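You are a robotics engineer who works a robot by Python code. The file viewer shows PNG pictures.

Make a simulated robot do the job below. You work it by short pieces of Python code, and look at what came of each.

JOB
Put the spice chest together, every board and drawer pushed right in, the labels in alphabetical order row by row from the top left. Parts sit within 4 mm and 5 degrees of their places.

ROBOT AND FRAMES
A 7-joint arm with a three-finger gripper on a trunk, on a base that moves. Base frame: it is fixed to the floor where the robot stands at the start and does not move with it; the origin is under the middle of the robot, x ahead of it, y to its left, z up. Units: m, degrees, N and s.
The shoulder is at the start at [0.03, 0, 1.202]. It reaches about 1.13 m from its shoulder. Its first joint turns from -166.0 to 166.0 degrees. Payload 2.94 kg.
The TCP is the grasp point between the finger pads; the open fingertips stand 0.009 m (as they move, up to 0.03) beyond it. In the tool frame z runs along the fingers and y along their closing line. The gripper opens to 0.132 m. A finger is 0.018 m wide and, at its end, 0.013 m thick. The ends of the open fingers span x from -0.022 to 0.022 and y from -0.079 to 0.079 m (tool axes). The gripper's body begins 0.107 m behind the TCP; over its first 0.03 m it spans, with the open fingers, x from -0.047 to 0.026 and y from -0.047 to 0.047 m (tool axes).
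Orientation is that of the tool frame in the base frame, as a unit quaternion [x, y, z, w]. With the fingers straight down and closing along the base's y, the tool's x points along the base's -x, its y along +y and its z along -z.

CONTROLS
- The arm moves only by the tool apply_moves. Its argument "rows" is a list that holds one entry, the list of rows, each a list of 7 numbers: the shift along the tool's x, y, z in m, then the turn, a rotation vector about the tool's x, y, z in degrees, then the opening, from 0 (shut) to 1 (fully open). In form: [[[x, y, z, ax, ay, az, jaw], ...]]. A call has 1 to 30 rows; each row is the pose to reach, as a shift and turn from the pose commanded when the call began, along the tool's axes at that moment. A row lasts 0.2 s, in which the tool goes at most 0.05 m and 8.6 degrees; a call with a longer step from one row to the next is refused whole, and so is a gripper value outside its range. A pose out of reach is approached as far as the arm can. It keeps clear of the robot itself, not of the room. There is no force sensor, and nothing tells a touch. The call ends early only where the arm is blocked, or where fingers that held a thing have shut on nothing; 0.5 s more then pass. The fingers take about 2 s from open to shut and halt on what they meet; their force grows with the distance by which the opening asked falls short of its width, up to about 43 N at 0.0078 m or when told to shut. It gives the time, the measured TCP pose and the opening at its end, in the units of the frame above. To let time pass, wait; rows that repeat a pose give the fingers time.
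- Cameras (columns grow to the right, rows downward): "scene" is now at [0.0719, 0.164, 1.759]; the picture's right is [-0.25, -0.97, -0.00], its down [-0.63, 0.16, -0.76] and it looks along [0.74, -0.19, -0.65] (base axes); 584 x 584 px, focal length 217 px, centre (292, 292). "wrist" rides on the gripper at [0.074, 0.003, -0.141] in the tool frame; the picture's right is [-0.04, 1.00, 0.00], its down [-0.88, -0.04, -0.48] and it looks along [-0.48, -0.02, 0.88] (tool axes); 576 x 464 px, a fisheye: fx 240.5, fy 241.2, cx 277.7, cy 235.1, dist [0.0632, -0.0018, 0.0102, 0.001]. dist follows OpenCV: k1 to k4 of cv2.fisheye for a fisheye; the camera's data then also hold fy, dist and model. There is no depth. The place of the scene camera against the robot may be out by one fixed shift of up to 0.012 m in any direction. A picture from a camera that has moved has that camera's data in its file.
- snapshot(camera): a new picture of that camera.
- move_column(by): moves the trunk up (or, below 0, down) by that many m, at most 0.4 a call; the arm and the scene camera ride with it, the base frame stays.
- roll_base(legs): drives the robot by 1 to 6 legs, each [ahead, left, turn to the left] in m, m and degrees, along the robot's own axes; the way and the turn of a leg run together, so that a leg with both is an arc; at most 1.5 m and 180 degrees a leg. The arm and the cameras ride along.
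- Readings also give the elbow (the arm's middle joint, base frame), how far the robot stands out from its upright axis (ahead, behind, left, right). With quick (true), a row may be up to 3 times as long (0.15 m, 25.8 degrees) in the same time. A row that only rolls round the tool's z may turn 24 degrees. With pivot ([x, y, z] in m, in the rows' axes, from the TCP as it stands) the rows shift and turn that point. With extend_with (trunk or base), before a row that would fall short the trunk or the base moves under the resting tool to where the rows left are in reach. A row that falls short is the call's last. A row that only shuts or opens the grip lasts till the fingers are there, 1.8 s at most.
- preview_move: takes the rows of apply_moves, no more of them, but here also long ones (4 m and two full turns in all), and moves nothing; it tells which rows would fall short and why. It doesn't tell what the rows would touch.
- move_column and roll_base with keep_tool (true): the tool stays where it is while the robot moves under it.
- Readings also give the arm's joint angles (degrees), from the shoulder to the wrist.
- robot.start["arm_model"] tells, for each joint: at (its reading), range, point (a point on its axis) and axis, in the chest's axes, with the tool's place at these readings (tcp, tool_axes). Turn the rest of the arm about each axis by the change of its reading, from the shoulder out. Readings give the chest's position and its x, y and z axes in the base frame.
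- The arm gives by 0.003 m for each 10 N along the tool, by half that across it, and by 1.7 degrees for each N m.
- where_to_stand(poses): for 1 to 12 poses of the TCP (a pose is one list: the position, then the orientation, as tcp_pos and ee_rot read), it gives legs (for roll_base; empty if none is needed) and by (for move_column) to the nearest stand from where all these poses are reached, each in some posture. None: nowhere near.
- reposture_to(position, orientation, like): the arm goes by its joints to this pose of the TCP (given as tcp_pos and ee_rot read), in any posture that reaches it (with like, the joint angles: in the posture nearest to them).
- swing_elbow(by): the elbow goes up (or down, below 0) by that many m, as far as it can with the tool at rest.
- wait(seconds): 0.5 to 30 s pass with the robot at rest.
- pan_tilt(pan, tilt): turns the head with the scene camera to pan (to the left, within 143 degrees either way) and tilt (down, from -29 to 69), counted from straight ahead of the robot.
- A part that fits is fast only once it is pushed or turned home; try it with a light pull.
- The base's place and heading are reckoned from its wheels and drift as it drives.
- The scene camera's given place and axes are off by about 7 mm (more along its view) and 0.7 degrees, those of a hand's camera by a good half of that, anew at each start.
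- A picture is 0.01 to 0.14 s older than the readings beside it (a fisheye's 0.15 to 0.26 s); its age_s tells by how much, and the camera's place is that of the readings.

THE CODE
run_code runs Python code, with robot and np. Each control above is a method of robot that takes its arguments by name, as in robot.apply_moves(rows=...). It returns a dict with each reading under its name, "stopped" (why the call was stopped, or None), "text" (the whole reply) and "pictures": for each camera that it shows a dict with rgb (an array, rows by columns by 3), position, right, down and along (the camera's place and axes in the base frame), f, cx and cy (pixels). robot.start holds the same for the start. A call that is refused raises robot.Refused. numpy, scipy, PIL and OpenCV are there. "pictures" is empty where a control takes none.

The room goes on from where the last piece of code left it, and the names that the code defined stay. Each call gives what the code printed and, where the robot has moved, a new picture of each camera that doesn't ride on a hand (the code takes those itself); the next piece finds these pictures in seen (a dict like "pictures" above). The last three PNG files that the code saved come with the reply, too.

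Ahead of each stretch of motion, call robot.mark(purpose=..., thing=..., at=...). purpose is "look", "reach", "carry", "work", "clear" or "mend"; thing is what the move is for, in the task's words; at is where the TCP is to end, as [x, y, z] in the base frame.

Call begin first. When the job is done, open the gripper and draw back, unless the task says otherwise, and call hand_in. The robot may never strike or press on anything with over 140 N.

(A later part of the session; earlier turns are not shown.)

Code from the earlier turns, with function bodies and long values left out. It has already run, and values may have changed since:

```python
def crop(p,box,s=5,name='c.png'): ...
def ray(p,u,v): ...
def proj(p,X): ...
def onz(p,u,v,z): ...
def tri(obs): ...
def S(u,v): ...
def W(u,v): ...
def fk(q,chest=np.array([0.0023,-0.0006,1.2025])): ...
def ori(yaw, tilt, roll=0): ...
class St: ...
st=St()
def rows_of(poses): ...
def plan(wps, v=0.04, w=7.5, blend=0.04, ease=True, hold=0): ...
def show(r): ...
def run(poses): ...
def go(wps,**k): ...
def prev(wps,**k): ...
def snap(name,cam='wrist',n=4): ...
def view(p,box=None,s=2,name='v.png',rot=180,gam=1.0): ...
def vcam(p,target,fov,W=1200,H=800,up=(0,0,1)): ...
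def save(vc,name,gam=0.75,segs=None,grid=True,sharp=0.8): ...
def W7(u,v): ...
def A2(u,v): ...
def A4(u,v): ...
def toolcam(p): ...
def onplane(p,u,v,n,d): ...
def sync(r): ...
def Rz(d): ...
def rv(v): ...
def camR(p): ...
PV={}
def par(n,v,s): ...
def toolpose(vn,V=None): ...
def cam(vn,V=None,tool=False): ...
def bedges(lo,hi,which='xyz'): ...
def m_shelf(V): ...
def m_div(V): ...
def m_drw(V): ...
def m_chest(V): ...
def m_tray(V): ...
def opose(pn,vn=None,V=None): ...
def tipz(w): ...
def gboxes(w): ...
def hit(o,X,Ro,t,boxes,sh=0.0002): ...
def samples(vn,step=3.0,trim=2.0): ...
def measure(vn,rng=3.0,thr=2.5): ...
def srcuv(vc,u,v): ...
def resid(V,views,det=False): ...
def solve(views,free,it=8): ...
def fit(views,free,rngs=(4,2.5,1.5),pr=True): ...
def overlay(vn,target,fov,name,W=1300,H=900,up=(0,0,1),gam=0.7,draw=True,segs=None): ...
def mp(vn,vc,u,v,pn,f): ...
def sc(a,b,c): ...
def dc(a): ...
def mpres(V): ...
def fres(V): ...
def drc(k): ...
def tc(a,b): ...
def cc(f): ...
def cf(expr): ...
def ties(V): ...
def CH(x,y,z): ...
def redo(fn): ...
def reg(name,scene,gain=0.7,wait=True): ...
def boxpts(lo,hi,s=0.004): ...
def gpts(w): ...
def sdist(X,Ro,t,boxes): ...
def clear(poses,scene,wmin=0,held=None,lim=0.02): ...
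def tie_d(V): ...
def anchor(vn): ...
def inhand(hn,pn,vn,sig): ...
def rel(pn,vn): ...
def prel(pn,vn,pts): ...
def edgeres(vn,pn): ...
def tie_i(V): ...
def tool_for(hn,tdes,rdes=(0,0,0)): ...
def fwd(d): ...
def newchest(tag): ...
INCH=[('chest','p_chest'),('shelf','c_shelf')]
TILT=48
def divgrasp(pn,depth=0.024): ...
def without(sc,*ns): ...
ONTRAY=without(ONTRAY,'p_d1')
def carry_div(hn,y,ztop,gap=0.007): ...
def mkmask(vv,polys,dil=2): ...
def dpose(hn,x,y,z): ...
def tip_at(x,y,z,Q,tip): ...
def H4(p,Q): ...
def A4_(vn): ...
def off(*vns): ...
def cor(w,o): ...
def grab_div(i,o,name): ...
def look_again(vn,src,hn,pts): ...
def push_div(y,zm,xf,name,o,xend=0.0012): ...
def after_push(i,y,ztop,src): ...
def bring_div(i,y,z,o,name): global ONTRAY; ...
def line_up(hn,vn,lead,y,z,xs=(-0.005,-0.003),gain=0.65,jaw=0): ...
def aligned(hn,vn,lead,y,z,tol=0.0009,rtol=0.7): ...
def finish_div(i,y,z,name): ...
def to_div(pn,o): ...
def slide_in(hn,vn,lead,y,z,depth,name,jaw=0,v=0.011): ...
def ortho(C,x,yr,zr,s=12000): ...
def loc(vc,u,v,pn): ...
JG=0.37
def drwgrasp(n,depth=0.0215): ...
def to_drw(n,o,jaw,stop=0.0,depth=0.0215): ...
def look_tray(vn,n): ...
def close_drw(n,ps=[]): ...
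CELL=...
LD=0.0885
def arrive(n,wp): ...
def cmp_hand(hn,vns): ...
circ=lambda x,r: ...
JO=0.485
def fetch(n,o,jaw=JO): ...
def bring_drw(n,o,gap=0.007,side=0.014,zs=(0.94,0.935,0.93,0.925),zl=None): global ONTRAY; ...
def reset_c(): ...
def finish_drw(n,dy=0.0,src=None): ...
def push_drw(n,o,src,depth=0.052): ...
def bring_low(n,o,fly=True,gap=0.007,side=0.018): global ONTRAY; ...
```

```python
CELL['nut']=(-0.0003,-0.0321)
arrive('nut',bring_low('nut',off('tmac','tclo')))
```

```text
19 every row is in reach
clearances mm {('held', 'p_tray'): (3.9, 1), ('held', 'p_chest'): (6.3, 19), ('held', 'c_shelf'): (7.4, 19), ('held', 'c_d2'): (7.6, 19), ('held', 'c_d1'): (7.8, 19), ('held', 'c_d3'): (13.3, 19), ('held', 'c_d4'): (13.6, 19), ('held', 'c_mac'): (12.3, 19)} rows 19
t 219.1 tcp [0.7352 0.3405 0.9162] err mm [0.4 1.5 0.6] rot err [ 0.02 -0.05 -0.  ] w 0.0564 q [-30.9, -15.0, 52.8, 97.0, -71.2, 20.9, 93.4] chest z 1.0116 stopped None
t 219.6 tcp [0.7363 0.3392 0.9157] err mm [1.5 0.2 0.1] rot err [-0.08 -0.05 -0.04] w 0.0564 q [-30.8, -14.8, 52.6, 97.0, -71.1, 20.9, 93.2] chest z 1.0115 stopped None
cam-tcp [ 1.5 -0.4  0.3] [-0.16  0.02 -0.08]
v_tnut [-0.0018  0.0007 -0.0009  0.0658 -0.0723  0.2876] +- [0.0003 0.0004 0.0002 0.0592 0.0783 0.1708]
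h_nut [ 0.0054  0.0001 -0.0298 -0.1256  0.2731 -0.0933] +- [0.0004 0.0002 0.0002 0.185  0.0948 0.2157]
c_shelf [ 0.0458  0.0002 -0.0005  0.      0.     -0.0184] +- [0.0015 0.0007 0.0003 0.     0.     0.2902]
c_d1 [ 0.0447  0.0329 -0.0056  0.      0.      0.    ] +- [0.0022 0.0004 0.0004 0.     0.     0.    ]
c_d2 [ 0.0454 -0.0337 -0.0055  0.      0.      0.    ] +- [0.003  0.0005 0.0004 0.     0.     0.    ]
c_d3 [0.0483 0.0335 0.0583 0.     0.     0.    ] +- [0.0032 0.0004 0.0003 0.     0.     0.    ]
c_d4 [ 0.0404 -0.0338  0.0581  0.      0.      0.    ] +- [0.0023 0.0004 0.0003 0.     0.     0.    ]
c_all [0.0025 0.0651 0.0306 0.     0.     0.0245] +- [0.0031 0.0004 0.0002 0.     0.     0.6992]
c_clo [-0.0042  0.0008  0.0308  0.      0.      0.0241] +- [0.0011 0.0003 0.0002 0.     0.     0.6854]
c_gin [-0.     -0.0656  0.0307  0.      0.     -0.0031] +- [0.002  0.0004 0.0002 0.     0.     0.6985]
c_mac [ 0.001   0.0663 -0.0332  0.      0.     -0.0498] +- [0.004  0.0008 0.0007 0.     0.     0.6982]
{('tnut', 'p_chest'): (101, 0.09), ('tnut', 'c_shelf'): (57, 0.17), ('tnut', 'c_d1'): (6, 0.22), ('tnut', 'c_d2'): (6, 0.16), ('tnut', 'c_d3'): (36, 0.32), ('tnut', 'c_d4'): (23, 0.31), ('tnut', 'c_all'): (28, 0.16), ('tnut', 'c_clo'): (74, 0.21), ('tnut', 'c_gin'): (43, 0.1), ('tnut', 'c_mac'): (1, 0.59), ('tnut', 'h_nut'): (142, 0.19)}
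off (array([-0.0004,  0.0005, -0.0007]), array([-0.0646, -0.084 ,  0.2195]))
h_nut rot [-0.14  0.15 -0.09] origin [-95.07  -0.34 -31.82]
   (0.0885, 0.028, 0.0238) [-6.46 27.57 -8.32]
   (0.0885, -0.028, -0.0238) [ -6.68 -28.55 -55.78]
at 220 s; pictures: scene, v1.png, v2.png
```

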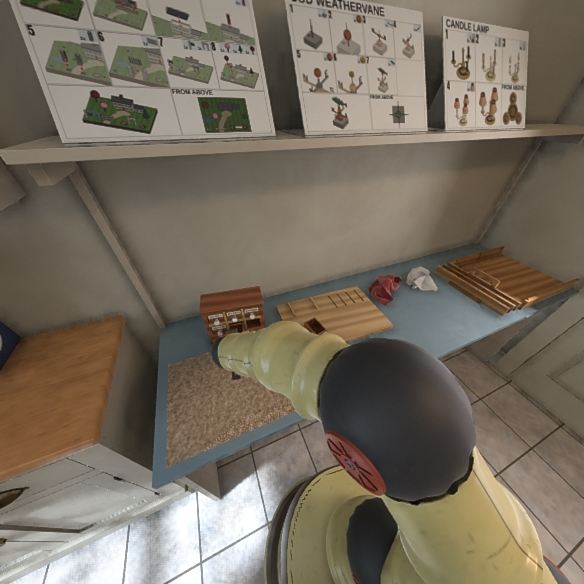

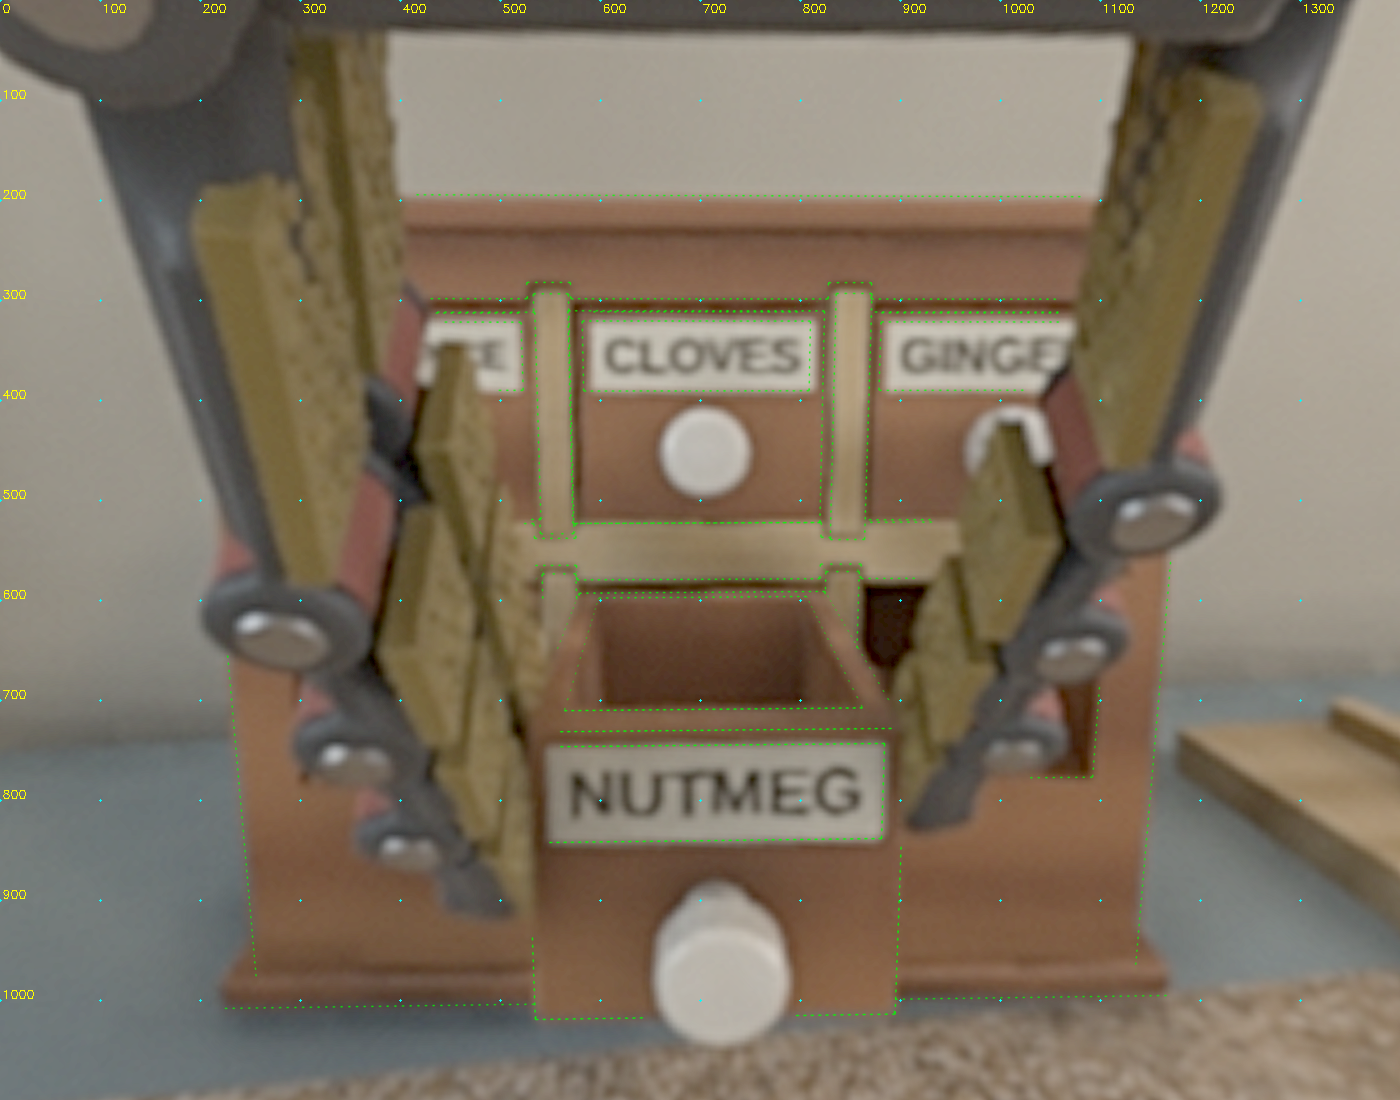

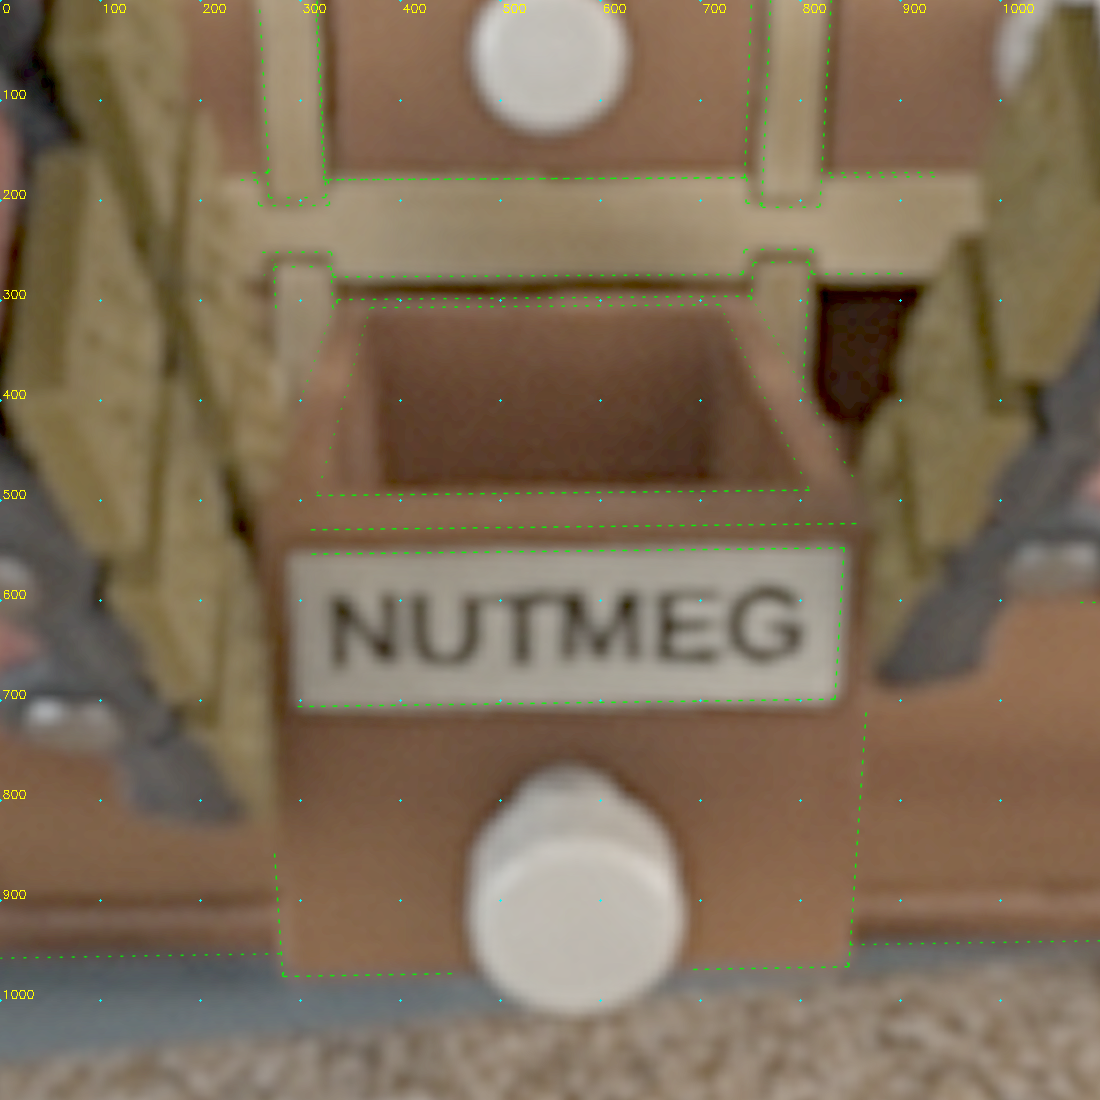

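```python
PV['c_clo'][1]=-0.0015; PV['c_gin'][1]=-0.0672
finish_drw('nut',0.0)
```

```text
t 220.7 tcp [0.7487 0.34   0.9155] err mm [ 2.4  0.6 -0. ] rot err [-0.08 -0.05 -0.04] w 0.0564 q [-30.1, -13.3, 52.0, 95.9, -70.6, 20.4, 92.2] chest z 1.0116 stopped None
lag mm [ 0.9  0.6 -0.2]
t 222.2 tcp [0.7957 0.3397 0.9157] err mm [ 2.4 -0.5  0.2] rot err [-0.08 -0.05 -0.04] w 0.0564 q [-27.4, -6.1, 48.3, 91.2, -67.6, 19.0, 87.0] chest z 1.0103 stopped None
lag mm [ 0.9 -0.5 -0. ]
clearances mm {('fingers', 'c_shelf'): (7.3, 1), ('fingers', 'c_d1'): (7.3, 1), ('fingers', 'c_all'): (5.5, 1), ('fingers', 'c_mac'): (6.9, 1), ('fingers', 'c_nut'): (3.1, 3)} rows 7
clearances mm {('fingers', 'c_shelf'): (7.3, 1), ('fingers', 'c_d1'): (7.3, 1), ('fingers', 'c_all'): (5.5, 1), ('fingers', 'c_mac'): (6.9, 1)} rows 14
t 225.9 tcp [0.7821 0.3012 0.8863] err mm [-0.1 -0.7  0.3] rot err [-0.18  0.08  0.17] w 0.0644 q [-23.7, -12.0, 57.7, 90.4, -75.0, 15.6, 91.9] chest z 1.0106 stopped None
t 226.4 tcp [0.7822 0.3011 0.8863] err mm [-0.  -0.8  0.3] rot err [-0.22  0.08  0.28] w 0.0644 q [-23.7, -11.9, 57.7, 90.4, -75.1, 15.5, 91.9] chest z 1.0106 stopped None
cam-tcp [-0.4 -0.2 -1.4] [-0.08  0.02  0.29]
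v_wnut [-0.0019  0.0006 -0.0003 -0.0042 -0.0697  0.1213] +- [0.0003 0.0002 0.0001 0.0571 0.0924 0.1151]
c_nut [ 0.0003 -0.002  -0.0333  0.      0.     -0.0391] +- [0.0021 0.0002 0.0004 0.     0.     0.6946]
{('wnut', 'p_chest'): (101, 0.15), ('wnut', 'c_shelf'): (57, 0.19), ('wnut', 'c_d2'): (27, 0.11), ('wnut', 'c_d4'): (37, 0.37), ('wnut', 'c_clo'): (28, 0.55), ('wnut', 'c_gin'): (35, 0.41), ('wnut', 'c_mac'): (19, 0.48), ('wnut', 'c_nut'): (45, 0.24)}
off (array([-0.0022,  0.0002, -0.001 ]), array([-0.1403, -0.0268,  0.406 ]))
at 226 s; pictures: scene, v1.png
```

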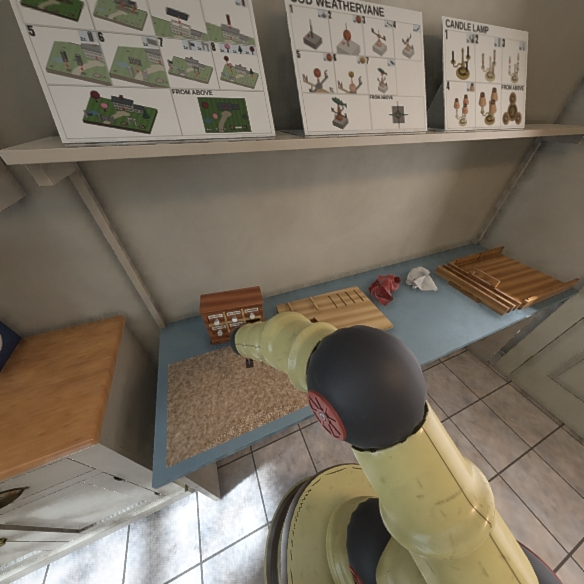

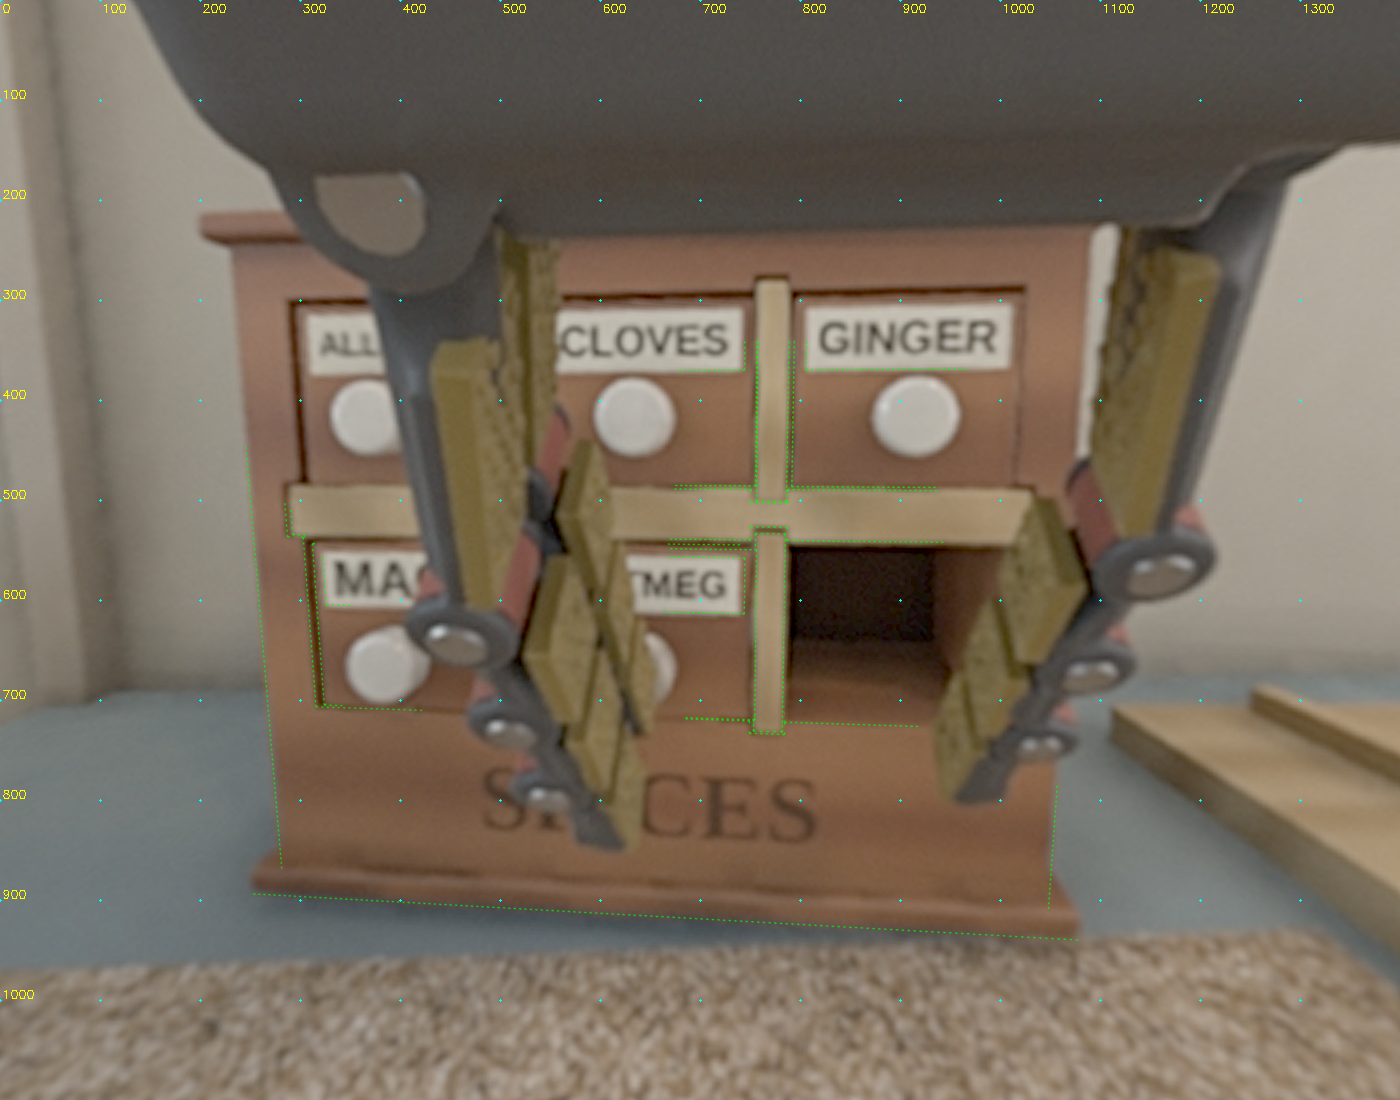

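```python
reset_c(); fetch('pep', off('gmac','gclo','gnut'), 0.53)
```

```text
15 every row is in reach
clearances mm {('fingers', 'p_pep'): (6.7, 14)} rows 14
t 230.3 tcp [0.7314 0.006  0.872 ] err mm [ 0.8 -0.7  0. ] rot err [ 0.08 -0.28 -0.02] w 0.069 q [23.6, -7.4, 44.6, 107.3, -93.8, -27.3, 59.7] chest z 1.0094 stopped None
t 231.8 tcp [0.7313 0.0064 0.8716] err mm [ 0.7 -0.3 -0.4] rot err [ 0.04 -0.03 -0.02] w 0.0562 q [23.5, -7.3, 44.4, 107.4, -94.0, -27.2, 59.9] chest z 1.0093 stopped None
t 232.3 tcp [0.7314 0.0064 0.8716] err mm [ 0.8 -0.3 -0.4] rot err [ 0.04 -0.03 -0.02] w 0.0562 q [23.5, -7.3, 44.3, 107.4, -94.1, -27.2, 60.0] chest z 1.0093 stopped None
cam-tcp [ 2.1  0.4 -0.6] [-0.04 -0.1  -0.14]
h_pep [ 0.0055  0.0001 -0.0295 -0.1373 -0.0518 -0.0917]
v_gpep [-0.0006  0.0003 -0.0006  0.075  -0.0469 -0.0212] +- [0.0003 0.0007 0.0003 0.0624 0.0554 0.0714]
h_pep [ 0.0058  0.0001 -0.0296 -0.0817 -0.0194 -0.0943] +- [0.0005 0.0001 0.0002 0.1896 0.1679 0.1953]
{('gpep', 'p_tray'): (215, 0.11), ('gpep', 'h_pep'): (134, 0.17)}
off (array([ 0.001 ,  0.0004, -0.0012]), array([ 0.0697, -0.117 , -0.1152]))
at 232 s; pictures: scene, v1.png
```

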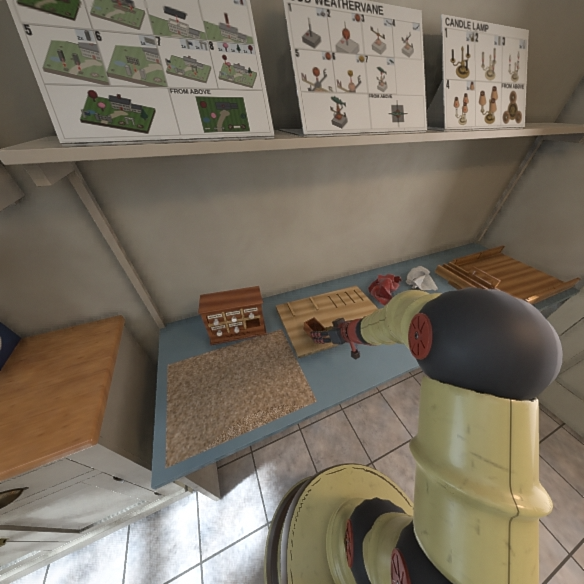

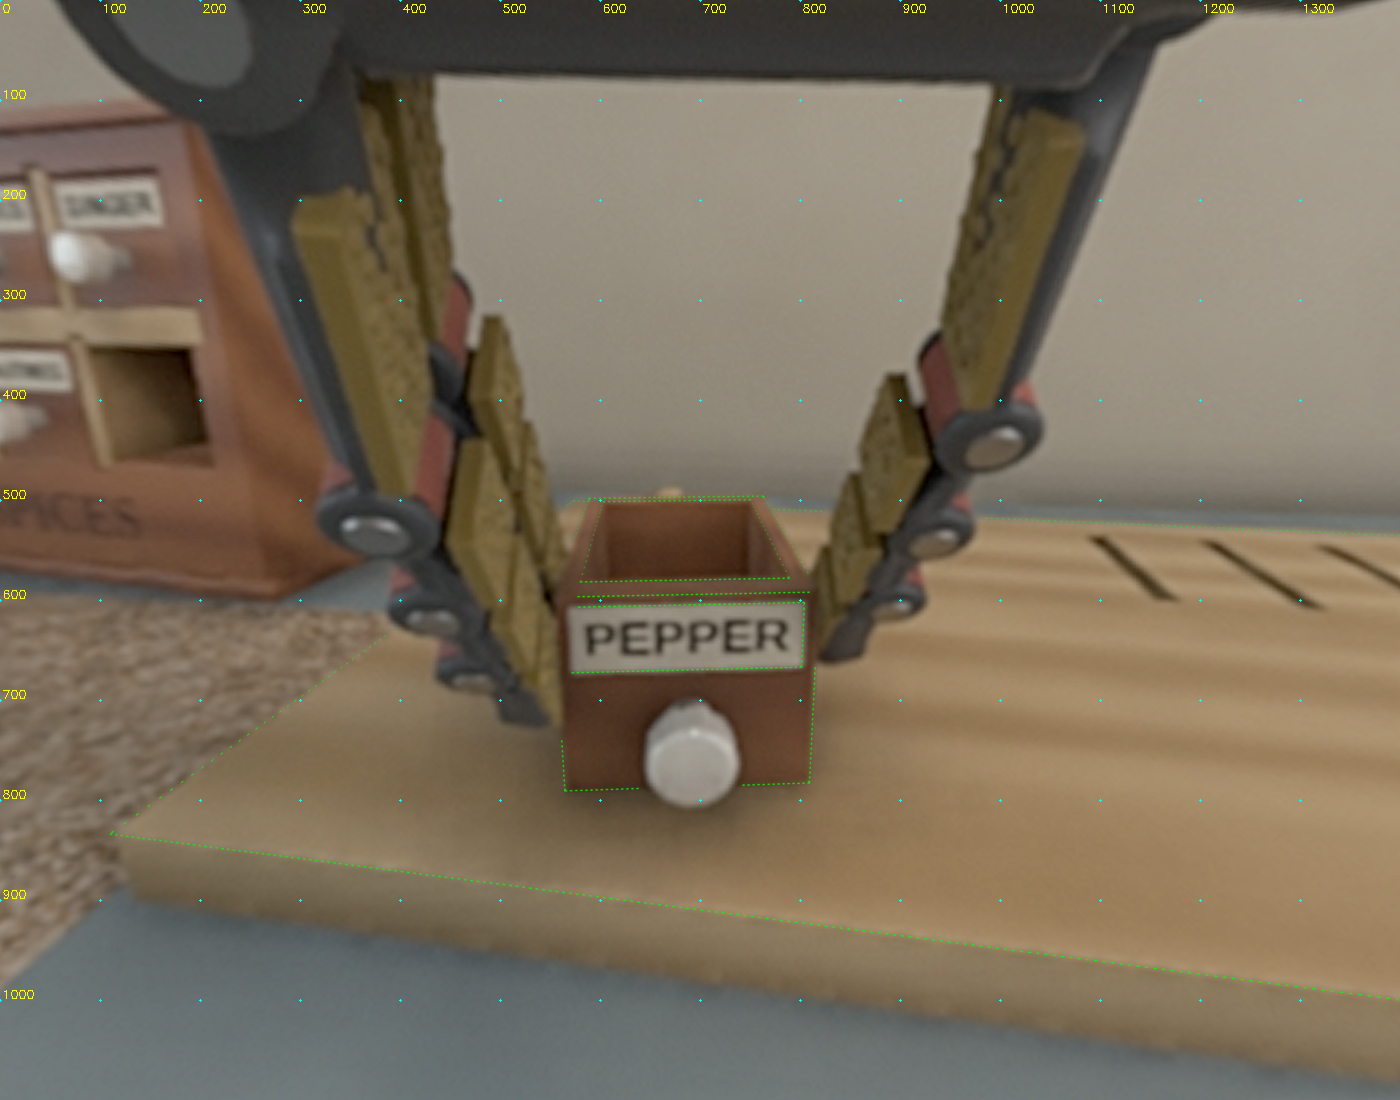

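```python
overlay('gpep',CH(0,0,0),36,'v2.png',draw=False)
CELL['pep']=(-0.0672,-0.0321); arrive('pep', bring_low('pep', off('tmac','tnut','tgin'), fly=False))
```

```text
12 every row is in reach
clearances mm {('held', 'p_tray'): (4.4, 1), ('held', 'p_chest'): (6.5, 12), ('held', 'c_shelf'): (7.7, 12), ('held', 'c_d2'): (8.0, 12), ('held', 'c_nut'): (12.1, 12), ('held', 'c_d4'): (13.7, 12)} rows 12
t 235.7 tcp [0.7358 0.2712 0.9153] err mm [ 0.4 -1.1  0. ] rot err [-0.13 -0.21 -0.01] w 0.0562 q [-22.7, -22.6, 58.4, 98.0, -67.2, 15.8, 83.1] chest z 1.0083 stopped None
t 236.2 tcp [0.7358 0.2712 0.9152] err mm [ 0.4 -1.1 -0.1] rot err [-0.13 -0.21 -0.01] w 0.0562 q [-22.7, -22.6, 58.4, 98.0, -67.1, 15.8, 83.0] chest z 1.0083 stopped None
cam-tcp [-0.3  1.   0.2] [-0.25 -0.23  0.01]
v_tpep [-0.001   0.0002 -0.0011  0.0885 -0.0748  0.147 ] +- [0.0004 0.0004 0.0002 0.0457 0.0734 0.1652]
h_pep [ 0.0057  0.0001 -0.0295 -0.0399 -0.0289 -0.3642] +- [0.0004 0.0001 0.0002 0.1932 0.0964 0.2162]
c_shelf [ 0.0461 -0.     -0.0006  0.      0.     -0.0005] +- [0.0007 0.0003 0.0002 0.     0.     0.249 ]
c_d1 [ 0.0455  0.033  -0.0055  0.      0.      0.    ] +- [0.0013 0.0006 0.0004 0.     0.     0.    ]
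c_d2 [ 0.0492 -0.0336 -0.0053  0.      0.      0.    ] +- [0.0031 0.0004 0.0004 0.     0.     0.    ]
c_d3 [0.0455 0.0332 0.0581 0.     0.     0.    ] +- [0.004  0.0007 0.0004 0.     0.     0.    ]
c_d4 [ 0.0497 -0.0335  0.0584  0.      0.      0.    ] +- [0.0022 0.0003 0.0003 0.     0.     0.    ]
c_all [ 0.0008  0.0654  0.0305  0.      0.     -0.2284] +- [0.0013 0.0008 0.0002 0.     0.     0.6915]
c_clo [ 0.0018 -0.0008  0.0306  0.      0.      0.0103] +- [0.0031 0.0005 0.0002 0.     0.     0.6991]
c_gin [-0.0045 -0.0664  0.0308  0.      0.      0.1144] +- [0.0011 0.0002 0.0002 0.     0.     0.6887]
c_mac [ 0.0003  0.0647 -0.0331  0.      0.      0.126 ] +- [0.0012 0.0006 0.0004 0.     0.     0.5806]
c_nut [ 0.001  -0.0008 -0.0332  0.      0.     -0.0512] +- [0.004  0.0008 0.0007 0.     0.     0.6979]
{('tpep', 'p_chest'): (165, 0.09), ('tpep', 'c_shelf'): (81, 0.13), ('tpep', 'c_d1'): (3, 0.04), ('tpep', 'c_d2'): (7, 0.54), ('tpep', 'c_d4'): (38, 0.31), ('tpep', 'c_all'): (46, 0.26), ('tpep', 'c_clo'): (16, 0.11), ('tpep', 'c_gin'): (78, 0.23), ('tpep', 'c_mac'): (61, 0.4), ('tpep', 'c_nut'): (1, 0.55), ('tpep', 'h_pep'): (141, 0.21)}
off (array([-0.001 ,  0.0003, -0.001 ]), array([-0.113 , -0.2967,  0.1469]))
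h_pep rot [-0.09 -0.05 -0.37] origin [-96.   -67.12 -32.11]
   (0.0885, 0.028, 0.0238) [ -7.35 -39.65  -8.27]
   (0.0885, -0.028, -0.0238) [ -7.66 -95.72 -55.78]
at 236 s; pictures: scene, v1.png, v2.png
```

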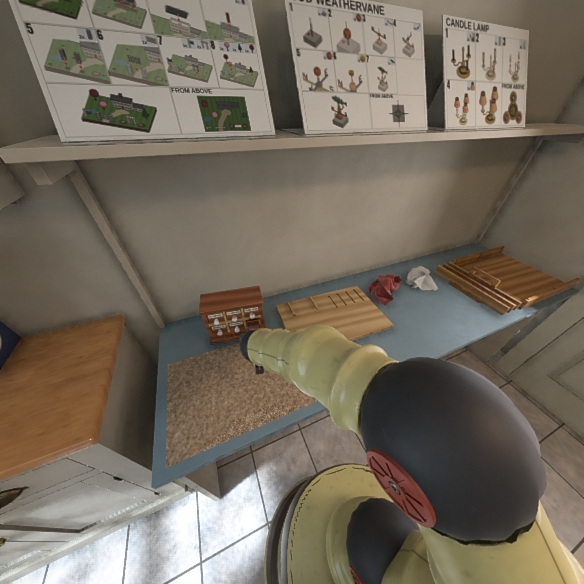

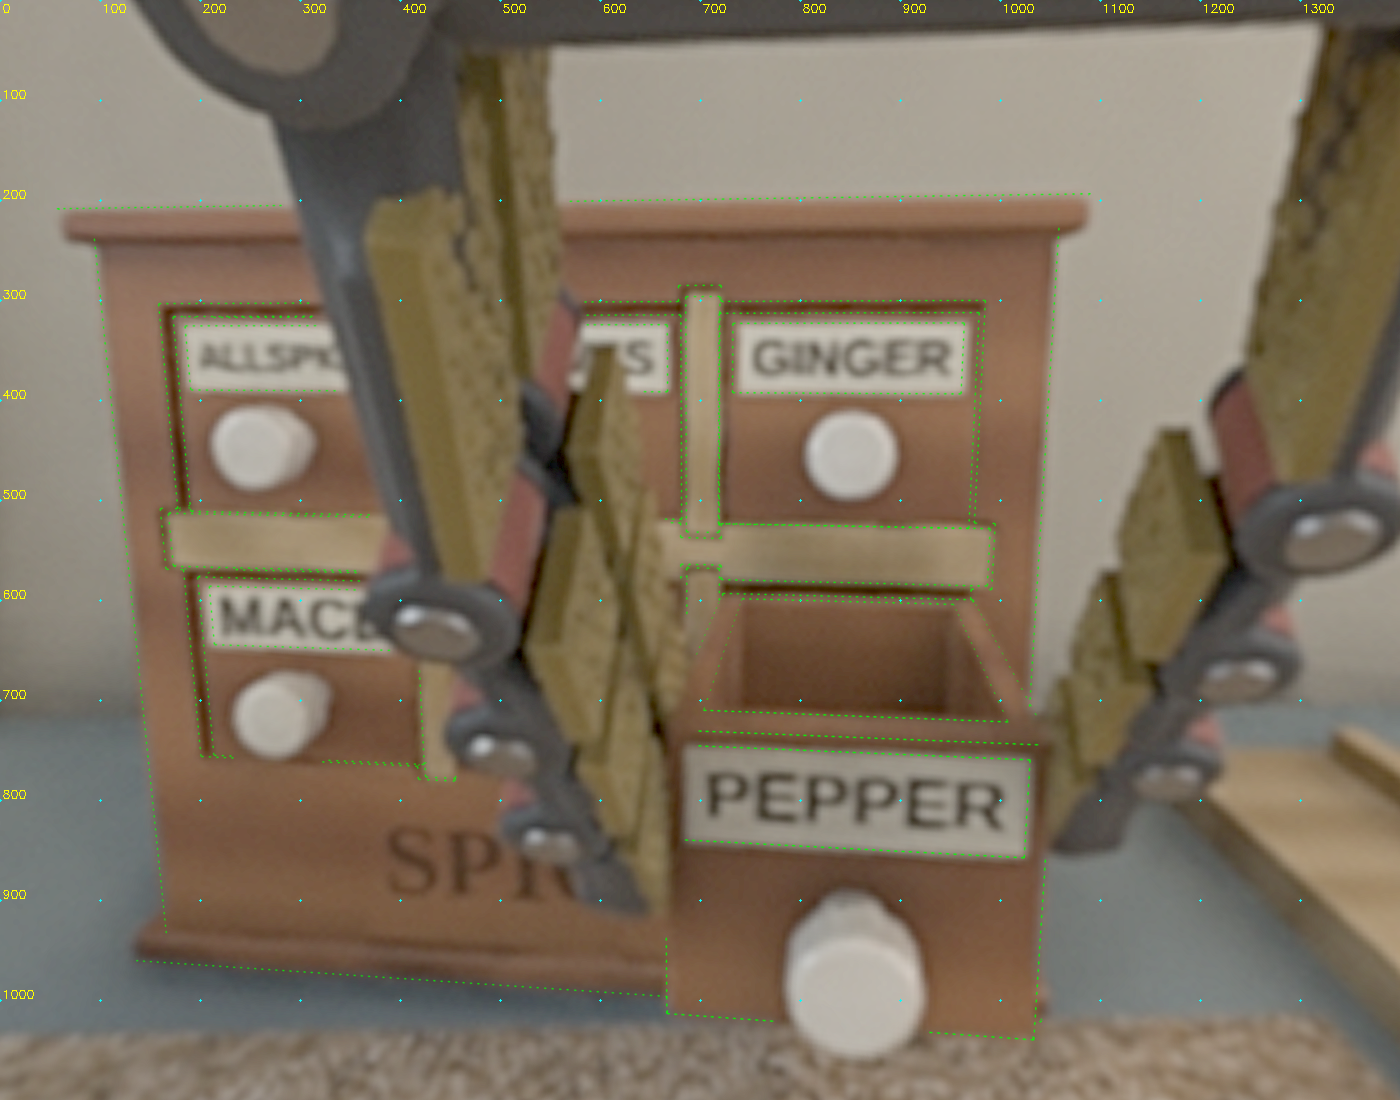

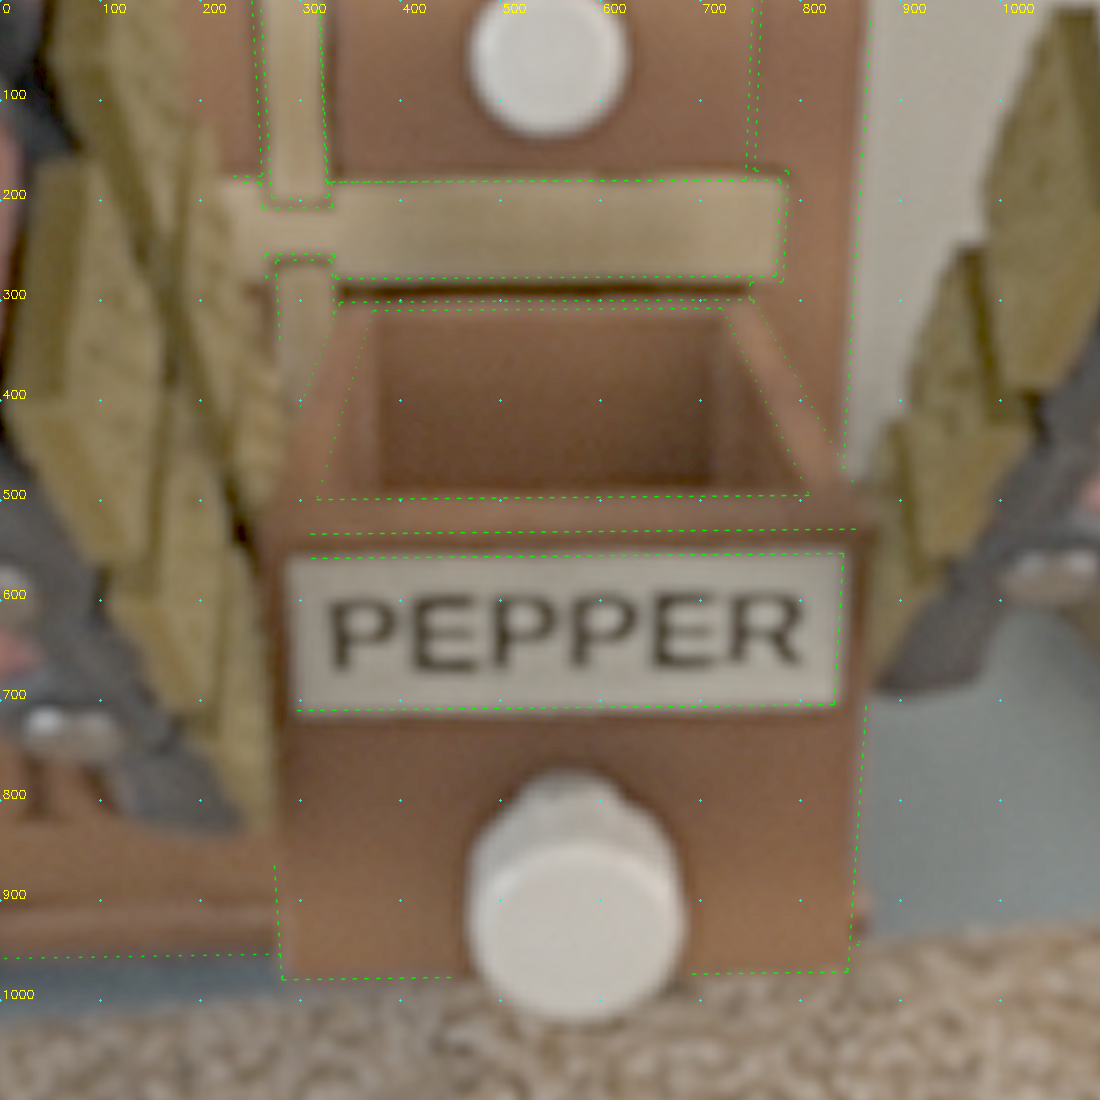

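```python
finish_drw('pep', 0.0)
overlay('gpep',CH(0,0,0),36,'v3.png',draw=False)
```

```text
t 237.4 tcp [0.7493 0.2724 0.9155] err mm [ 1.4 -0.6  0.3] rot err [-0.13 -0.21 -0.01] w 0.0562 q [-22.0, -20.4, 57.4, 96.6, -66.5, 15.4, 81.9] chest z 1.0083 stopped None
lag mm [ 1.2 -0.1  0.3]
t 238.9 tcp [0.7966 0.2741 0.917 ] err mm [1.7 0.3 1.8] rot err [-0.13 -0.21 -0.01] w 0.0562 q [-19.9, -12.1, 53.0, 92.2, -63.5, 14.2, 77.3] chest z 1.0085 stopped None
lag mm [1.5 0.8 1.8]
clearances mm {('fingers', 'c_shelf'): (7.0, 1), ('fingers', 'c_d2'): (6.9, 1), ('fingers', 'c_clo'): (5.7, 1), ('fingers', 'c_nut'): (6.5, 1), ('fingers', 'c_pep'): (3.4, 3)} rows 7
clearances mm {('fingers', 'c_shelf'): (7.0, 1), ('fingers', 'c_d2'): (6.9, 1), ('fingers', 'c_clo'): (5.7, 1), ('fingers', 'c_nut'): (6.5, 1)} rows 14
t 242.5 tcp [0.7823 0.2338 0.8859] err mm [-1.7 -1.4 -0.4] rot err [-0.23  0.01  0.1 ] w 0.0642 q [-15.7, -17.5, 61.9, 91.0, -69.1, 10.5, 79.8] chest z 1.0086 stopped None
t 243.0 tcp [0.7827 0.2342 0.886 ] err mm [-1.3 -1.  -0.3] rot err [-0.2   0.01  0.35] w 0.0642 q [-15.6, -17.3, 61.7, 91.0, -69.0, 10.4, 79.6] chest z 1.0086 stopped None
cam-tcp [-0.   0.1 -0.3] [-0.28  0.11  0.24]
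v_wpep [-0.0014  0.0005 -0.0012  0.0552 -0.0768  0.3968] +- [0.0004 0.0001 0.0001 0.0389 0.0816 0.125 ]
c_pep [-0.0044 -0.0679 -0.0323  0.      0.     -0.1388] +- [0.0013 0.0002 0.0003 0.     0.     0.6827]
{('wpep', 'p_chest'): (197, 0.16), ('wpep', 'c_shelf'): (68, 0.22), ('wpep', 'c_d1'): (24, 0.67), ('wpep', 'c_all'): (38, 0.48), ('wpep', 'c_gin'): (26, 0.62), ('wpep', 'c_mac'): (71, 0.25), ('wpep', 'c_nut'): (6, 0.16), ('wpep', 'c_pep'): (51, 0.39)}
off (array([-0.0019,  0.0001, -0.0015]), array([-0.1941, -0.0066,  0.6837]))
at 243 s; pictures: scene, v1.png, v3.png
```

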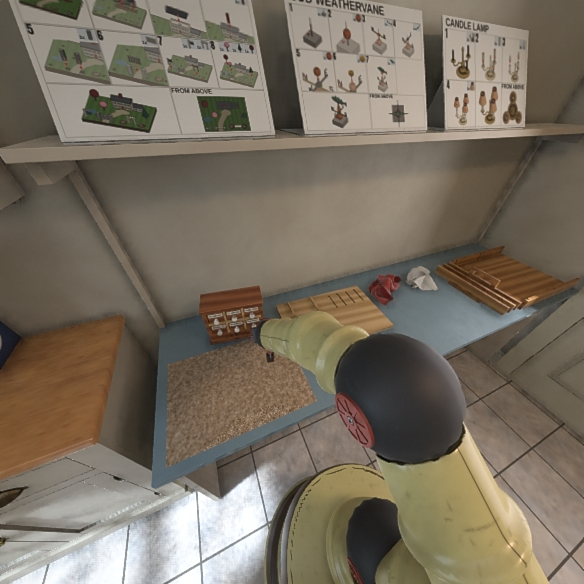

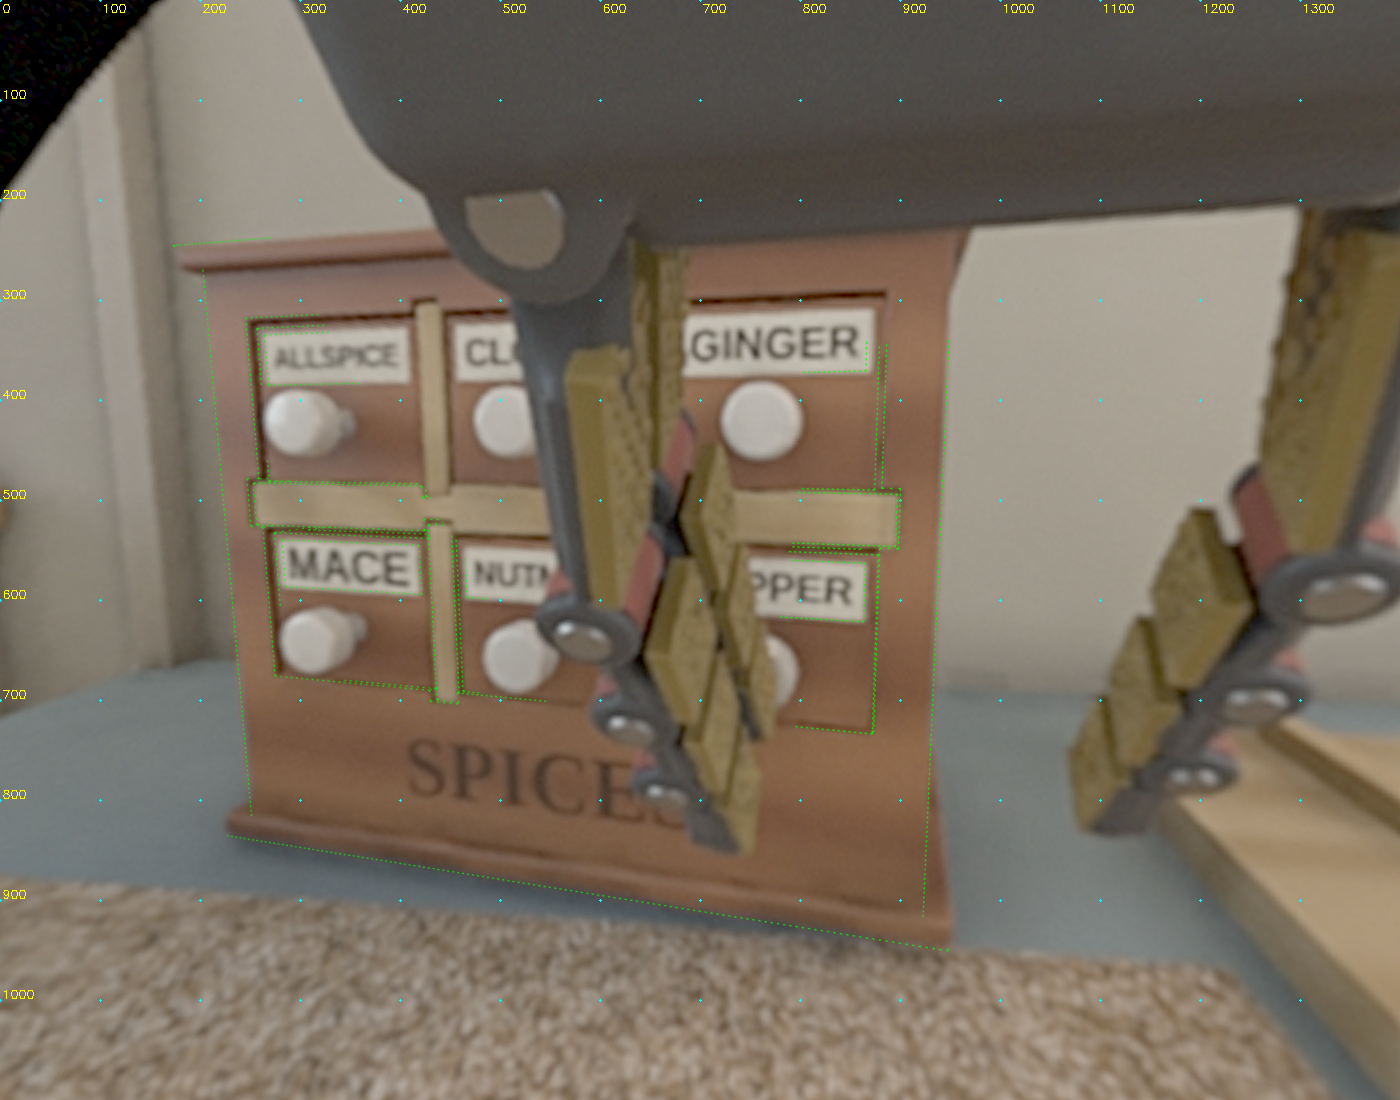

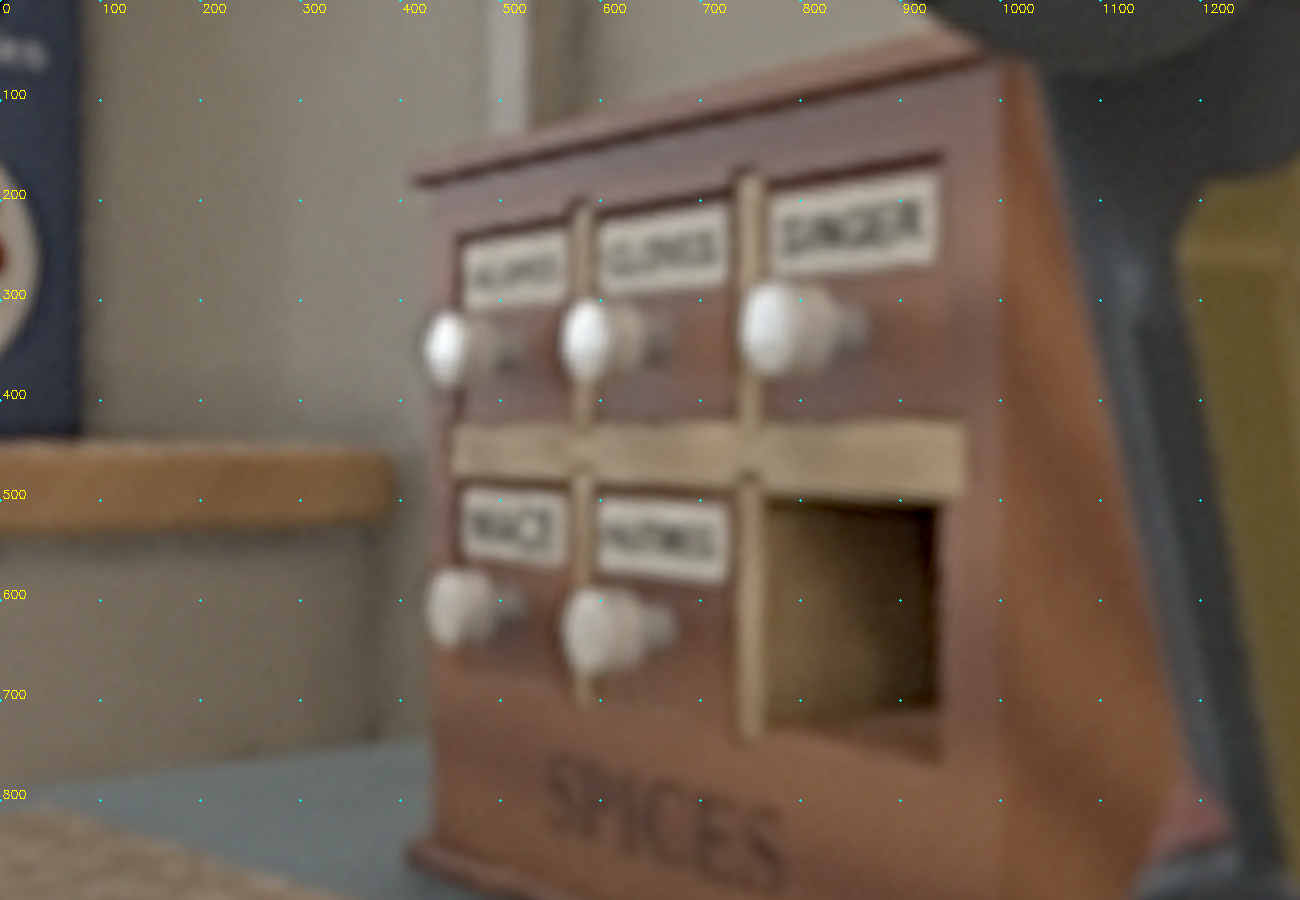

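```python
pe=CH(-0.16,-0.108,0.05)
wp=[(st.p+fwd(-0.03),st.R,JO,0.025),(pe,ori(21,TILT,0),1.0)]
print(prev(wp))
robot.mark(purpose='clear',thing='spice chest',at=[float(v) for v in pe])
go(wp)
reg('fin',list(INCH),0)
overlay('fin',CH(0,0,0),50,'v1.png',draw=False)
```

```text
8 every row is in reach
{'stopped': None, 'text': 'every row is in reach', 'every row is in reach': '', 'pictures': {}}
t 245.0 tcp [0.6782 0.23   0.9669] err mm [ 1.4 -0.9  0. ] rot err [ 0.2  -0.07  0.07] w 0.1315 q [-9.2, -4.7, 6.8, 137.3, -82.4, -8.0, 73.7] chest z 1.0086 stopped None
t 245.5 tcp [0.6783 0.2301 0.9668] err mm [ 1.5 -0.8 -0.1] rot err [ 0.2  -0.07  0.07] w 0.1315 q [-9.2, -4.6, 6.7, 137.3, -82.4, -7.9, 73.8] chest z 1.0086 stopped None
cam-tcp [ 2.1 -0.5 -0.6] [ 0.05  0.01 -0.06]
at 246 s; pictures: scene, v1.png
```

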